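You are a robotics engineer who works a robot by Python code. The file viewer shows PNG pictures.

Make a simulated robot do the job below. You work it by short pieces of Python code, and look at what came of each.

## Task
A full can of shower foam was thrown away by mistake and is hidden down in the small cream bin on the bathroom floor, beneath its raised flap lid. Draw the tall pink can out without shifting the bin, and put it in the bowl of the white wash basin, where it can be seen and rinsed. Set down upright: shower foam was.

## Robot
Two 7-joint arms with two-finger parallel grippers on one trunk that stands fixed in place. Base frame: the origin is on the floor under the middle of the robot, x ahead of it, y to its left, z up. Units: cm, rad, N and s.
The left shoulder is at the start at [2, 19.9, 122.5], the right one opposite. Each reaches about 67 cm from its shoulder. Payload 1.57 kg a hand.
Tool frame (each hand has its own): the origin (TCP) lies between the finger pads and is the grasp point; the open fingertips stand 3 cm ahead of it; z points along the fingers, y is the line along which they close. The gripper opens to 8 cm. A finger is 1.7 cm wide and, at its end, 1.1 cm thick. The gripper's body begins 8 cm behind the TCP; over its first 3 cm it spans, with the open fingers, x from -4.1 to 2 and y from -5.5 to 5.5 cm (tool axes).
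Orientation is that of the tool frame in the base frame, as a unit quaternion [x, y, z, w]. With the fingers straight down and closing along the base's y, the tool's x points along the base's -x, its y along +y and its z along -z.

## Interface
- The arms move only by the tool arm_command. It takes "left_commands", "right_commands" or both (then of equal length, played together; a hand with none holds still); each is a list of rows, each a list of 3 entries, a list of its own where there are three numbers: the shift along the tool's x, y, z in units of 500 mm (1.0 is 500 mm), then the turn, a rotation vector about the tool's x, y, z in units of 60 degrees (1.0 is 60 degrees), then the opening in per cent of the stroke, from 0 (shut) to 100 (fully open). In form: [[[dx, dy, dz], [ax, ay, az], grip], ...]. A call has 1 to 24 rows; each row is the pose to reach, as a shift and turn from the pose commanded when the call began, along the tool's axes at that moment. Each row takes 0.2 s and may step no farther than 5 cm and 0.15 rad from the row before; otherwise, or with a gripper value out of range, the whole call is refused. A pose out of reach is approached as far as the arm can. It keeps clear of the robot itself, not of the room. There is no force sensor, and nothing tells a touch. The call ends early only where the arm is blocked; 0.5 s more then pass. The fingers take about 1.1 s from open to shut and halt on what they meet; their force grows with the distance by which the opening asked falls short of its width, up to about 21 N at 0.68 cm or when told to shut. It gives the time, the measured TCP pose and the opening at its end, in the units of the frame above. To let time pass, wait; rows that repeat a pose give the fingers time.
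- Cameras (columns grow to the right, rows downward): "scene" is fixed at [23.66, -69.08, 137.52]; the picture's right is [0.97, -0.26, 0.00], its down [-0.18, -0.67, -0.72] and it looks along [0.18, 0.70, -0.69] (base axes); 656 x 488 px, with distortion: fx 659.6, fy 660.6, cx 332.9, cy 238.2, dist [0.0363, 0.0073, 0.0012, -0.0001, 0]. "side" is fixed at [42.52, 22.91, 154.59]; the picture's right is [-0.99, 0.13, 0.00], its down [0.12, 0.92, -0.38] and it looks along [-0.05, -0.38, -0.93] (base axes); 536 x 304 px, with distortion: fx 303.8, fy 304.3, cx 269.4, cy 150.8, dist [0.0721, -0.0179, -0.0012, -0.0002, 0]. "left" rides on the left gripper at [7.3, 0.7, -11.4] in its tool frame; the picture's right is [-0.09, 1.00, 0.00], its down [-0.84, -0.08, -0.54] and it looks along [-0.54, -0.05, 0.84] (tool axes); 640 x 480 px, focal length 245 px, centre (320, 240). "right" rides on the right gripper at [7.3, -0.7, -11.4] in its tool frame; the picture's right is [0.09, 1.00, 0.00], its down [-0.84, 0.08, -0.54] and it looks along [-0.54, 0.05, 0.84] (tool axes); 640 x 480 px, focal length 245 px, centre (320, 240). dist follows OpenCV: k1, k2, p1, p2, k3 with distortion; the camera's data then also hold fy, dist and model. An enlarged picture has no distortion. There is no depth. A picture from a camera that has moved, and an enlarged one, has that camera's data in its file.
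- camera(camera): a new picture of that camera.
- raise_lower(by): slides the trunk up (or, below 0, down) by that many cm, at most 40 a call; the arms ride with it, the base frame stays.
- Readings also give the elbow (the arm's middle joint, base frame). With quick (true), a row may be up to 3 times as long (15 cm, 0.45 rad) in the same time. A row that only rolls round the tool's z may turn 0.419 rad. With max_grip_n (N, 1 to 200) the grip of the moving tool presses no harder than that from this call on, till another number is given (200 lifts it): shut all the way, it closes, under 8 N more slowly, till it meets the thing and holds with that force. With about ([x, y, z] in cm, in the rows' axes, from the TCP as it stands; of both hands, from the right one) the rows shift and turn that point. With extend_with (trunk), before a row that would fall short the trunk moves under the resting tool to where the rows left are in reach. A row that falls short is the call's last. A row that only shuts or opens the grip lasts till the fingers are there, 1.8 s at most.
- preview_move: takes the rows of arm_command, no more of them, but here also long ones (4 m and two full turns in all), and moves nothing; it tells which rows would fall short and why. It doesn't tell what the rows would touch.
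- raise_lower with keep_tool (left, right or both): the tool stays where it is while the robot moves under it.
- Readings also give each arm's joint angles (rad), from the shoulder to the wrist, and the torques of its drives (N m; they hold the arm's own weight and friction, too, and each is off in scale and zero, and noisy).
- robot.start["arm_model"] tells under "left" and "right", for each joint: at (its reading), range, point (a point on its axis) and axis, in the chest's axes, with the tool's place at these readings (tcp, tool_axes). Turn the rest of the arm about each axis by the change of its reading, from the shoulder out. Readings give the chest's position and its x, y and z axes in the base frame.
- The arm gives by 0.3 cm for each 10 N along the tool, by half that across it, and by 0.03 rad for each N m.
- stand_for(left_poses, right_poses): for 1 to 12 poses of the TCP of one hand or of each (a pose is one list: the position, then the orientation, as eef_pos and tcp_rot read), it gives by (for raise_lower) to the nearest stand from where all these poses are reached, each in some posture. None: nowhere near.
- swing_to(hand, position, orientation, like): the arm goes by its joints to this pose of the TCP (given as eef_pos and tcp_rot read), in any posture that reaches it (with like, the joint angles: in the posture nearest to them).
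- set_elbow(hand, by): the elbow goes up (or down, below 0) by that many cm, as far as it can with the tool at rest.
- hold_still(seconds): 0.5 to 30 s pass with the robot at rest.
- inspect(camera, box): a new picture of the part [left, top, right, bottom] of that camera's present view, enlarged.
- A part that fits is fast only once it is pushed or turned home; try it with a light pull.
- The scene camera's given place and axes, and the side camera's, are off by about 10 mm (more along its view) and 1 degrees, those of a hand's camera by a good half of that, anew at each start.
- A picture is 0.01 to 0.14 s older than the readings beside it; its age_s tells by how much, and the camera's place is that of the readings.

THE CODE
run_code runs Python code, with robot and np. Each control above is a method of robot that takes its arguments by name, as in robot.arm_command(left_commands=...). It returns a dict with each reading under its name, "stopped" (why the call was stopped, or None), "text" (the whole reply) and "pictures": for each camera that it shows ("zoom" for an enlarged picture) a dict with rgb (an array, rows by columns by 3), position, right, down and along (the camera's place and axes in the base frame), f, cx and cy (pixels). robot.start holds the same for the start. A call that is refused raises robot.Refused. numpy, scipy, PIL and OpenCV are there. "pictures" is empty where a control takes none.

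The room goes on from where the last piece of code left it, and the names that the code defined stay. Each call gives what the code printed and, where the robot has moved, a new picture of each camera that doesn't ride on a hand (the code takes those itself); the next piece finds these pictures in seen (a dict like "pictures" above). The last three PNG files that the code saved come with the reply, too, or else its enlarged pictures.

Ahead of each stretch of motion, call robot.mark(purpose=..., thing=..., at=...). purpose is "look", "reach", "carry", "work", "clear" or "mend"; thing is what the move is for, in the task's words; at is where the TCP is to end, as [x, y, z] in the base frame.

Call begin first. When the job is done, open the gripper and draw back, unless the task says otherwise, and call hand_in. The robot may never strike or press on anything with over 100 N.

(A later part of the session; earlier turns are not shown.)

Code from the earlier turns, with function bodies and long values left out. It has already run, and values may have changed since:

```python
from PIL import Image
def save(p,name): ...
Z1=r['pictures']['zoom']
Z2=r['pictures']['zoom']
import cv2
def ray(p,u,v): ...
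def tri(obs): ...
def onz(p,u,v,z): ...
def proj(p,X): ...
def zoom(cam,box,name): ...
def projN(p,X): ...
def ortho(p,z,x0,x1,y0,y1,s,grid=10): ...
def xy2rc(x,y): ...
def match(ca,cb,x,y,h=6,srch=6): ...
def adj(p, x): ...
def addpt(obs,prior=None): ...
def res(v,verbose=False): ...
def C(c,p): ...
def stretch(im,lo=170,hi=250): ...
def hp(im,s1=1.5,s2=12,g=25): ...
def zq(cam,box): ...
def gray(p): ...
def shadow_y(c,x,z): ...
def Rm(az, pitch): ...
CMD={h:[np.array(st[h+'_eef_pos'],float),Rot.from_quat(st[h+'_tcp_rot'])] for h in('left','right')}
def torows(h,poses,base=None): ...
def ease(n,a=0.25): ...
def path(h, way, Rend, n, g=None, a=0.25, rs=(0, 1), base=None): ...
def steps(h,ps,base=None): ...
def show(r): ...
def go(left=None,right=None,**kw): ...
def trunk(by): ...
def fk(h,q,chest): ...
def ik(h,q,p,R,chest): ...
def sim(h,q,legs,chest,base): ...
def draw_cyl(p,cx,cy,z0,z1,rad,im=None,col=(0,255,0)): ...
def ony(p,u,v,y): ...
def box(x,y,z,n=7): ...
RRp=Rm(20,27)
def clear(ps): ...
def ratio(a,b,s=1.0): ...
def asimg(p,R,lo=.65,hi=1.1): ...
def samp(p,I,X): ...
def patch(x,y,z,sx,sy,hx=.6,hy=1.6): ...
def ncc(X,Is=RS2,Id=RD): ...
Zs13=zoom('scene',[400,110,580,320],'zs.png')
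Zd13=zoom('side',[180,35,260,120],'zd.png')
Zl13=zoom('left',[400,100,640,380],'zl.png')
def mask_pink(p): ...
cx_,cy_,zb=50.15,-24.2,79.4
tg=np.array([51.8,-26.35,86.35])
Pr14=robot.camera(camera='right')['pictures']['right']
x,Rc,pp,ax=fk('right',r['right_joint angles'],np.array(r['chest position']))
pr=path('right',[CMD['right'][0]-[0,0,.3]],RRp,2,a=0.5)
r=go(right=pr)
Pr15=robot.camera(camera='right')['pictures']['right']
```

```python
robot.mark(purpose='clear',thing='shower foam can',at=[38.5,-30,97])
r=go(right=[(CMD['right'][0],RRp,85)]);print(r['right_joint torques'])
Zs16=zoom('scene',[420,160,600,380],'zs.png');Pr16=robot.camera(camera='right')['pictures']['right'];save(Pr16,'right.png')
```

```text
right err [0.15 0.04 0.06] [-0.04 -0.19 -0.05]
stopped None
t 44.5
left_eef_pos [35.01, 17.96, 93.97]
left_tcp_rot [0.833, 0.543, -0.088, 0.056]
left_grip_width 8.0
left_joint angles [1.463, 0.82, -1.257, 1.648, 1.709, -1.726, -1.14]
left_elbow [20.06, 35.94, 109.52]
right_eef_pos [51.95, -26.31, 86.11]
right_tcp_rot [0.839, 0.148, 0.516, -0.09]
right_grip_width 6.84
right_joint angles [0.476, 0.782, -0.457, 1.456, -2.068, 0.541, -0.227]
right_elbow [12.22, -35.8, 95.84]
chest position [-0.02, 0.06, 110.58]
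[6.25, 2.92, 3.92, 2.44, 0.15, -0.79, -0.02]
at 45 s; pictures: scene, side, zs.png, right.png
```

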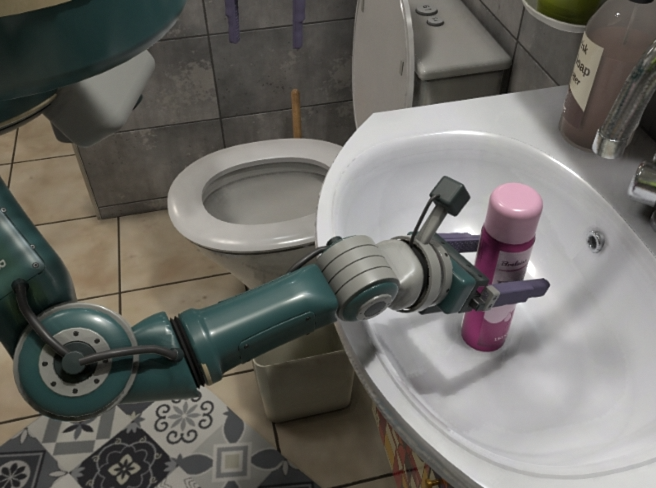

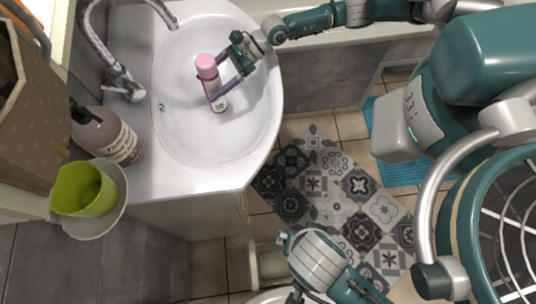

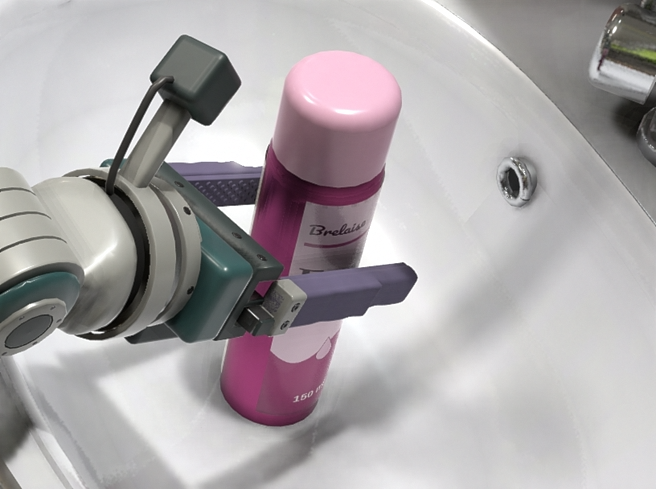

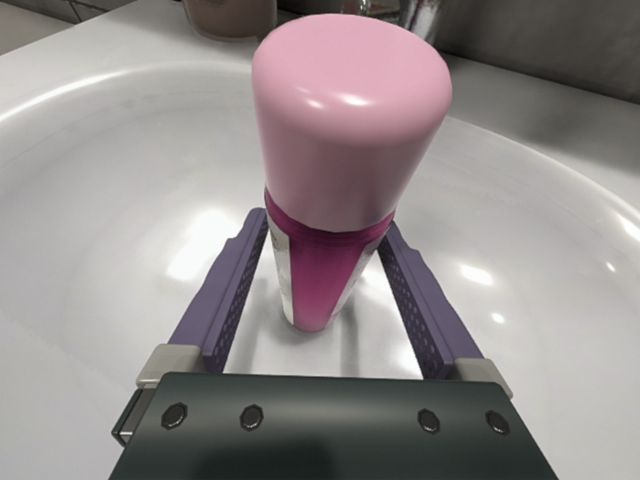

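```python
zt=RRp.as_matrix()[:,2];p0=CMD['right'][0]
pr=path('right',[p0-9*zt+[0,0,.5],[38.5,-30.5,97]],RRp,12,g=100,a=0.4);print(steps('right',pr))
t=robot.preview_move(right_commands=torows('right',pr))['text'];print(t)
if 'every row' in t: r=go(right=pr)
Zs17=zoom('scene',[420,160,600,380],'zs.png');Pr17=robot.camera(camera='right')['pictures']['right'];save(Pr17,'right.png')
Z1b=zq('scene',[220,270,400,440]);Z2b=zq('side',[230,220,330,304])
Image.fromarray(np.hstack([((Z1['rgb'].astype(int)+Z1b['rgb'])//2).astype(np.uint8),cv2.resize(((Z2['rgb'].astype(int)+Z2b['rgb'])//2).astype(np.uint8),(857,489))])).save('o.png')
```

```text
(np.float64(2.47), 0.0)
every row is in reach
right err [ 0.09 -0.12 -0.01] [-0.14 -0.27  0.16]
stopped None
t 47.3
left_eef_pos [35.02, 17.95, 93.97]
left_tcp_rot [0.833, 0.543, -0.088, 0.056]
left_grip_width 8.0
left_joint angles [1.464, 0.82, -1.257, 1.648, 1.71, -1.73, -1.138]
left_elbow [20.06, 35.94, 109.52]
right_eef_pos [38.59, -30.62, 96.99]
right_tcp_rot [0.838, 0.15, 0.516, -0.09]
right_grip_width 7.97
right_joint angles [-0.574, 1.192, 0.614, 2.183, -1.862, 0.653, 0.033]
right_elbow [-0.15, -42.72, 103.0]
chest position [0.07, -0.05, 110.43]
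at 47 s; pictures: scene, side, zs.png, right.png, o.png
```

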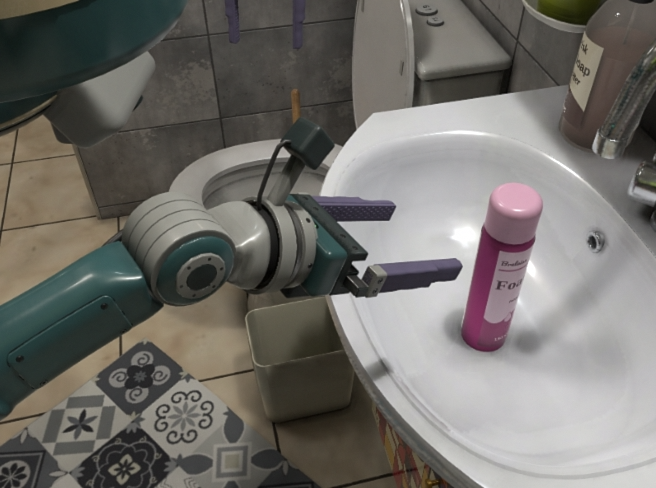

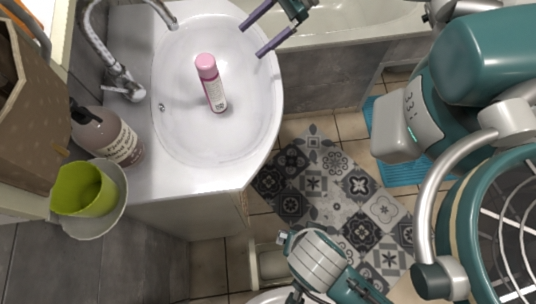

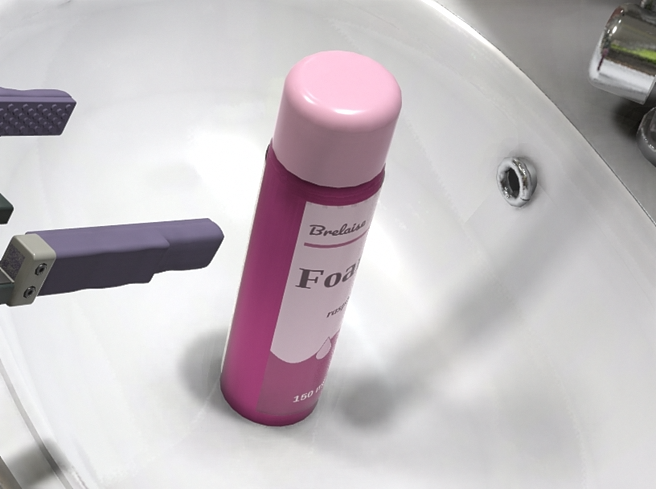

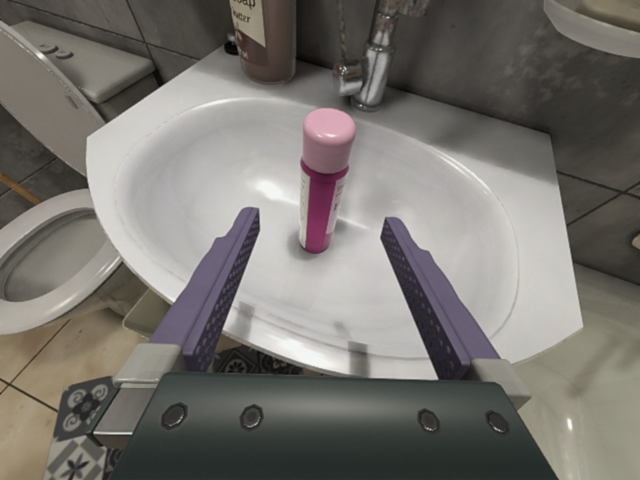

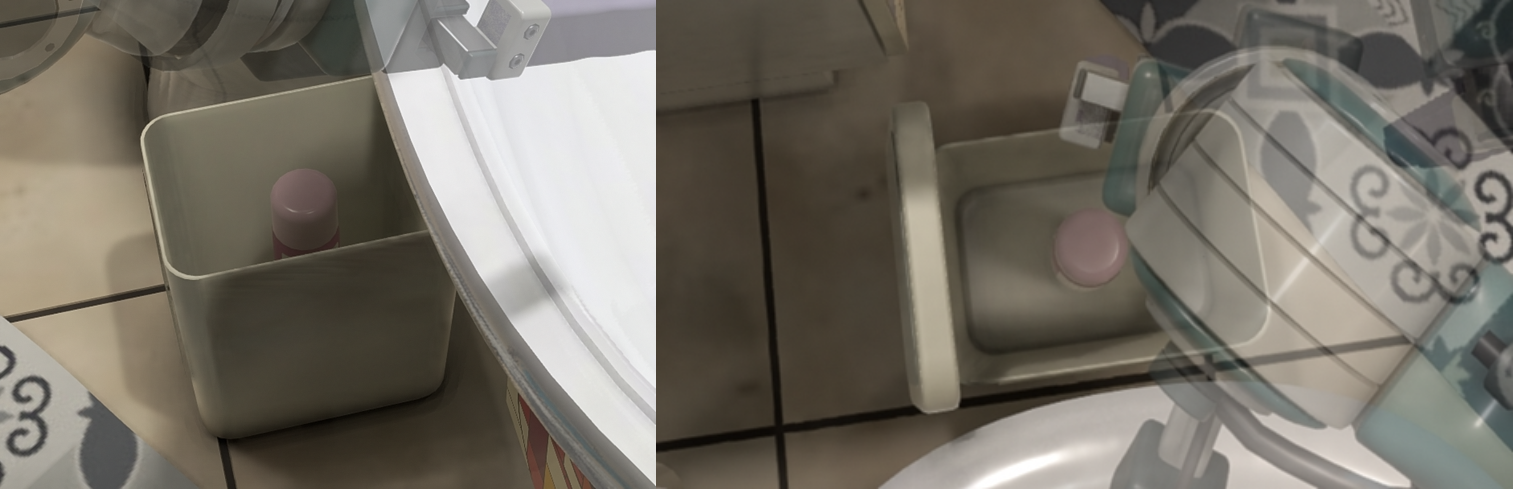

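Request:
hand_in()

```text
Handed in.
```

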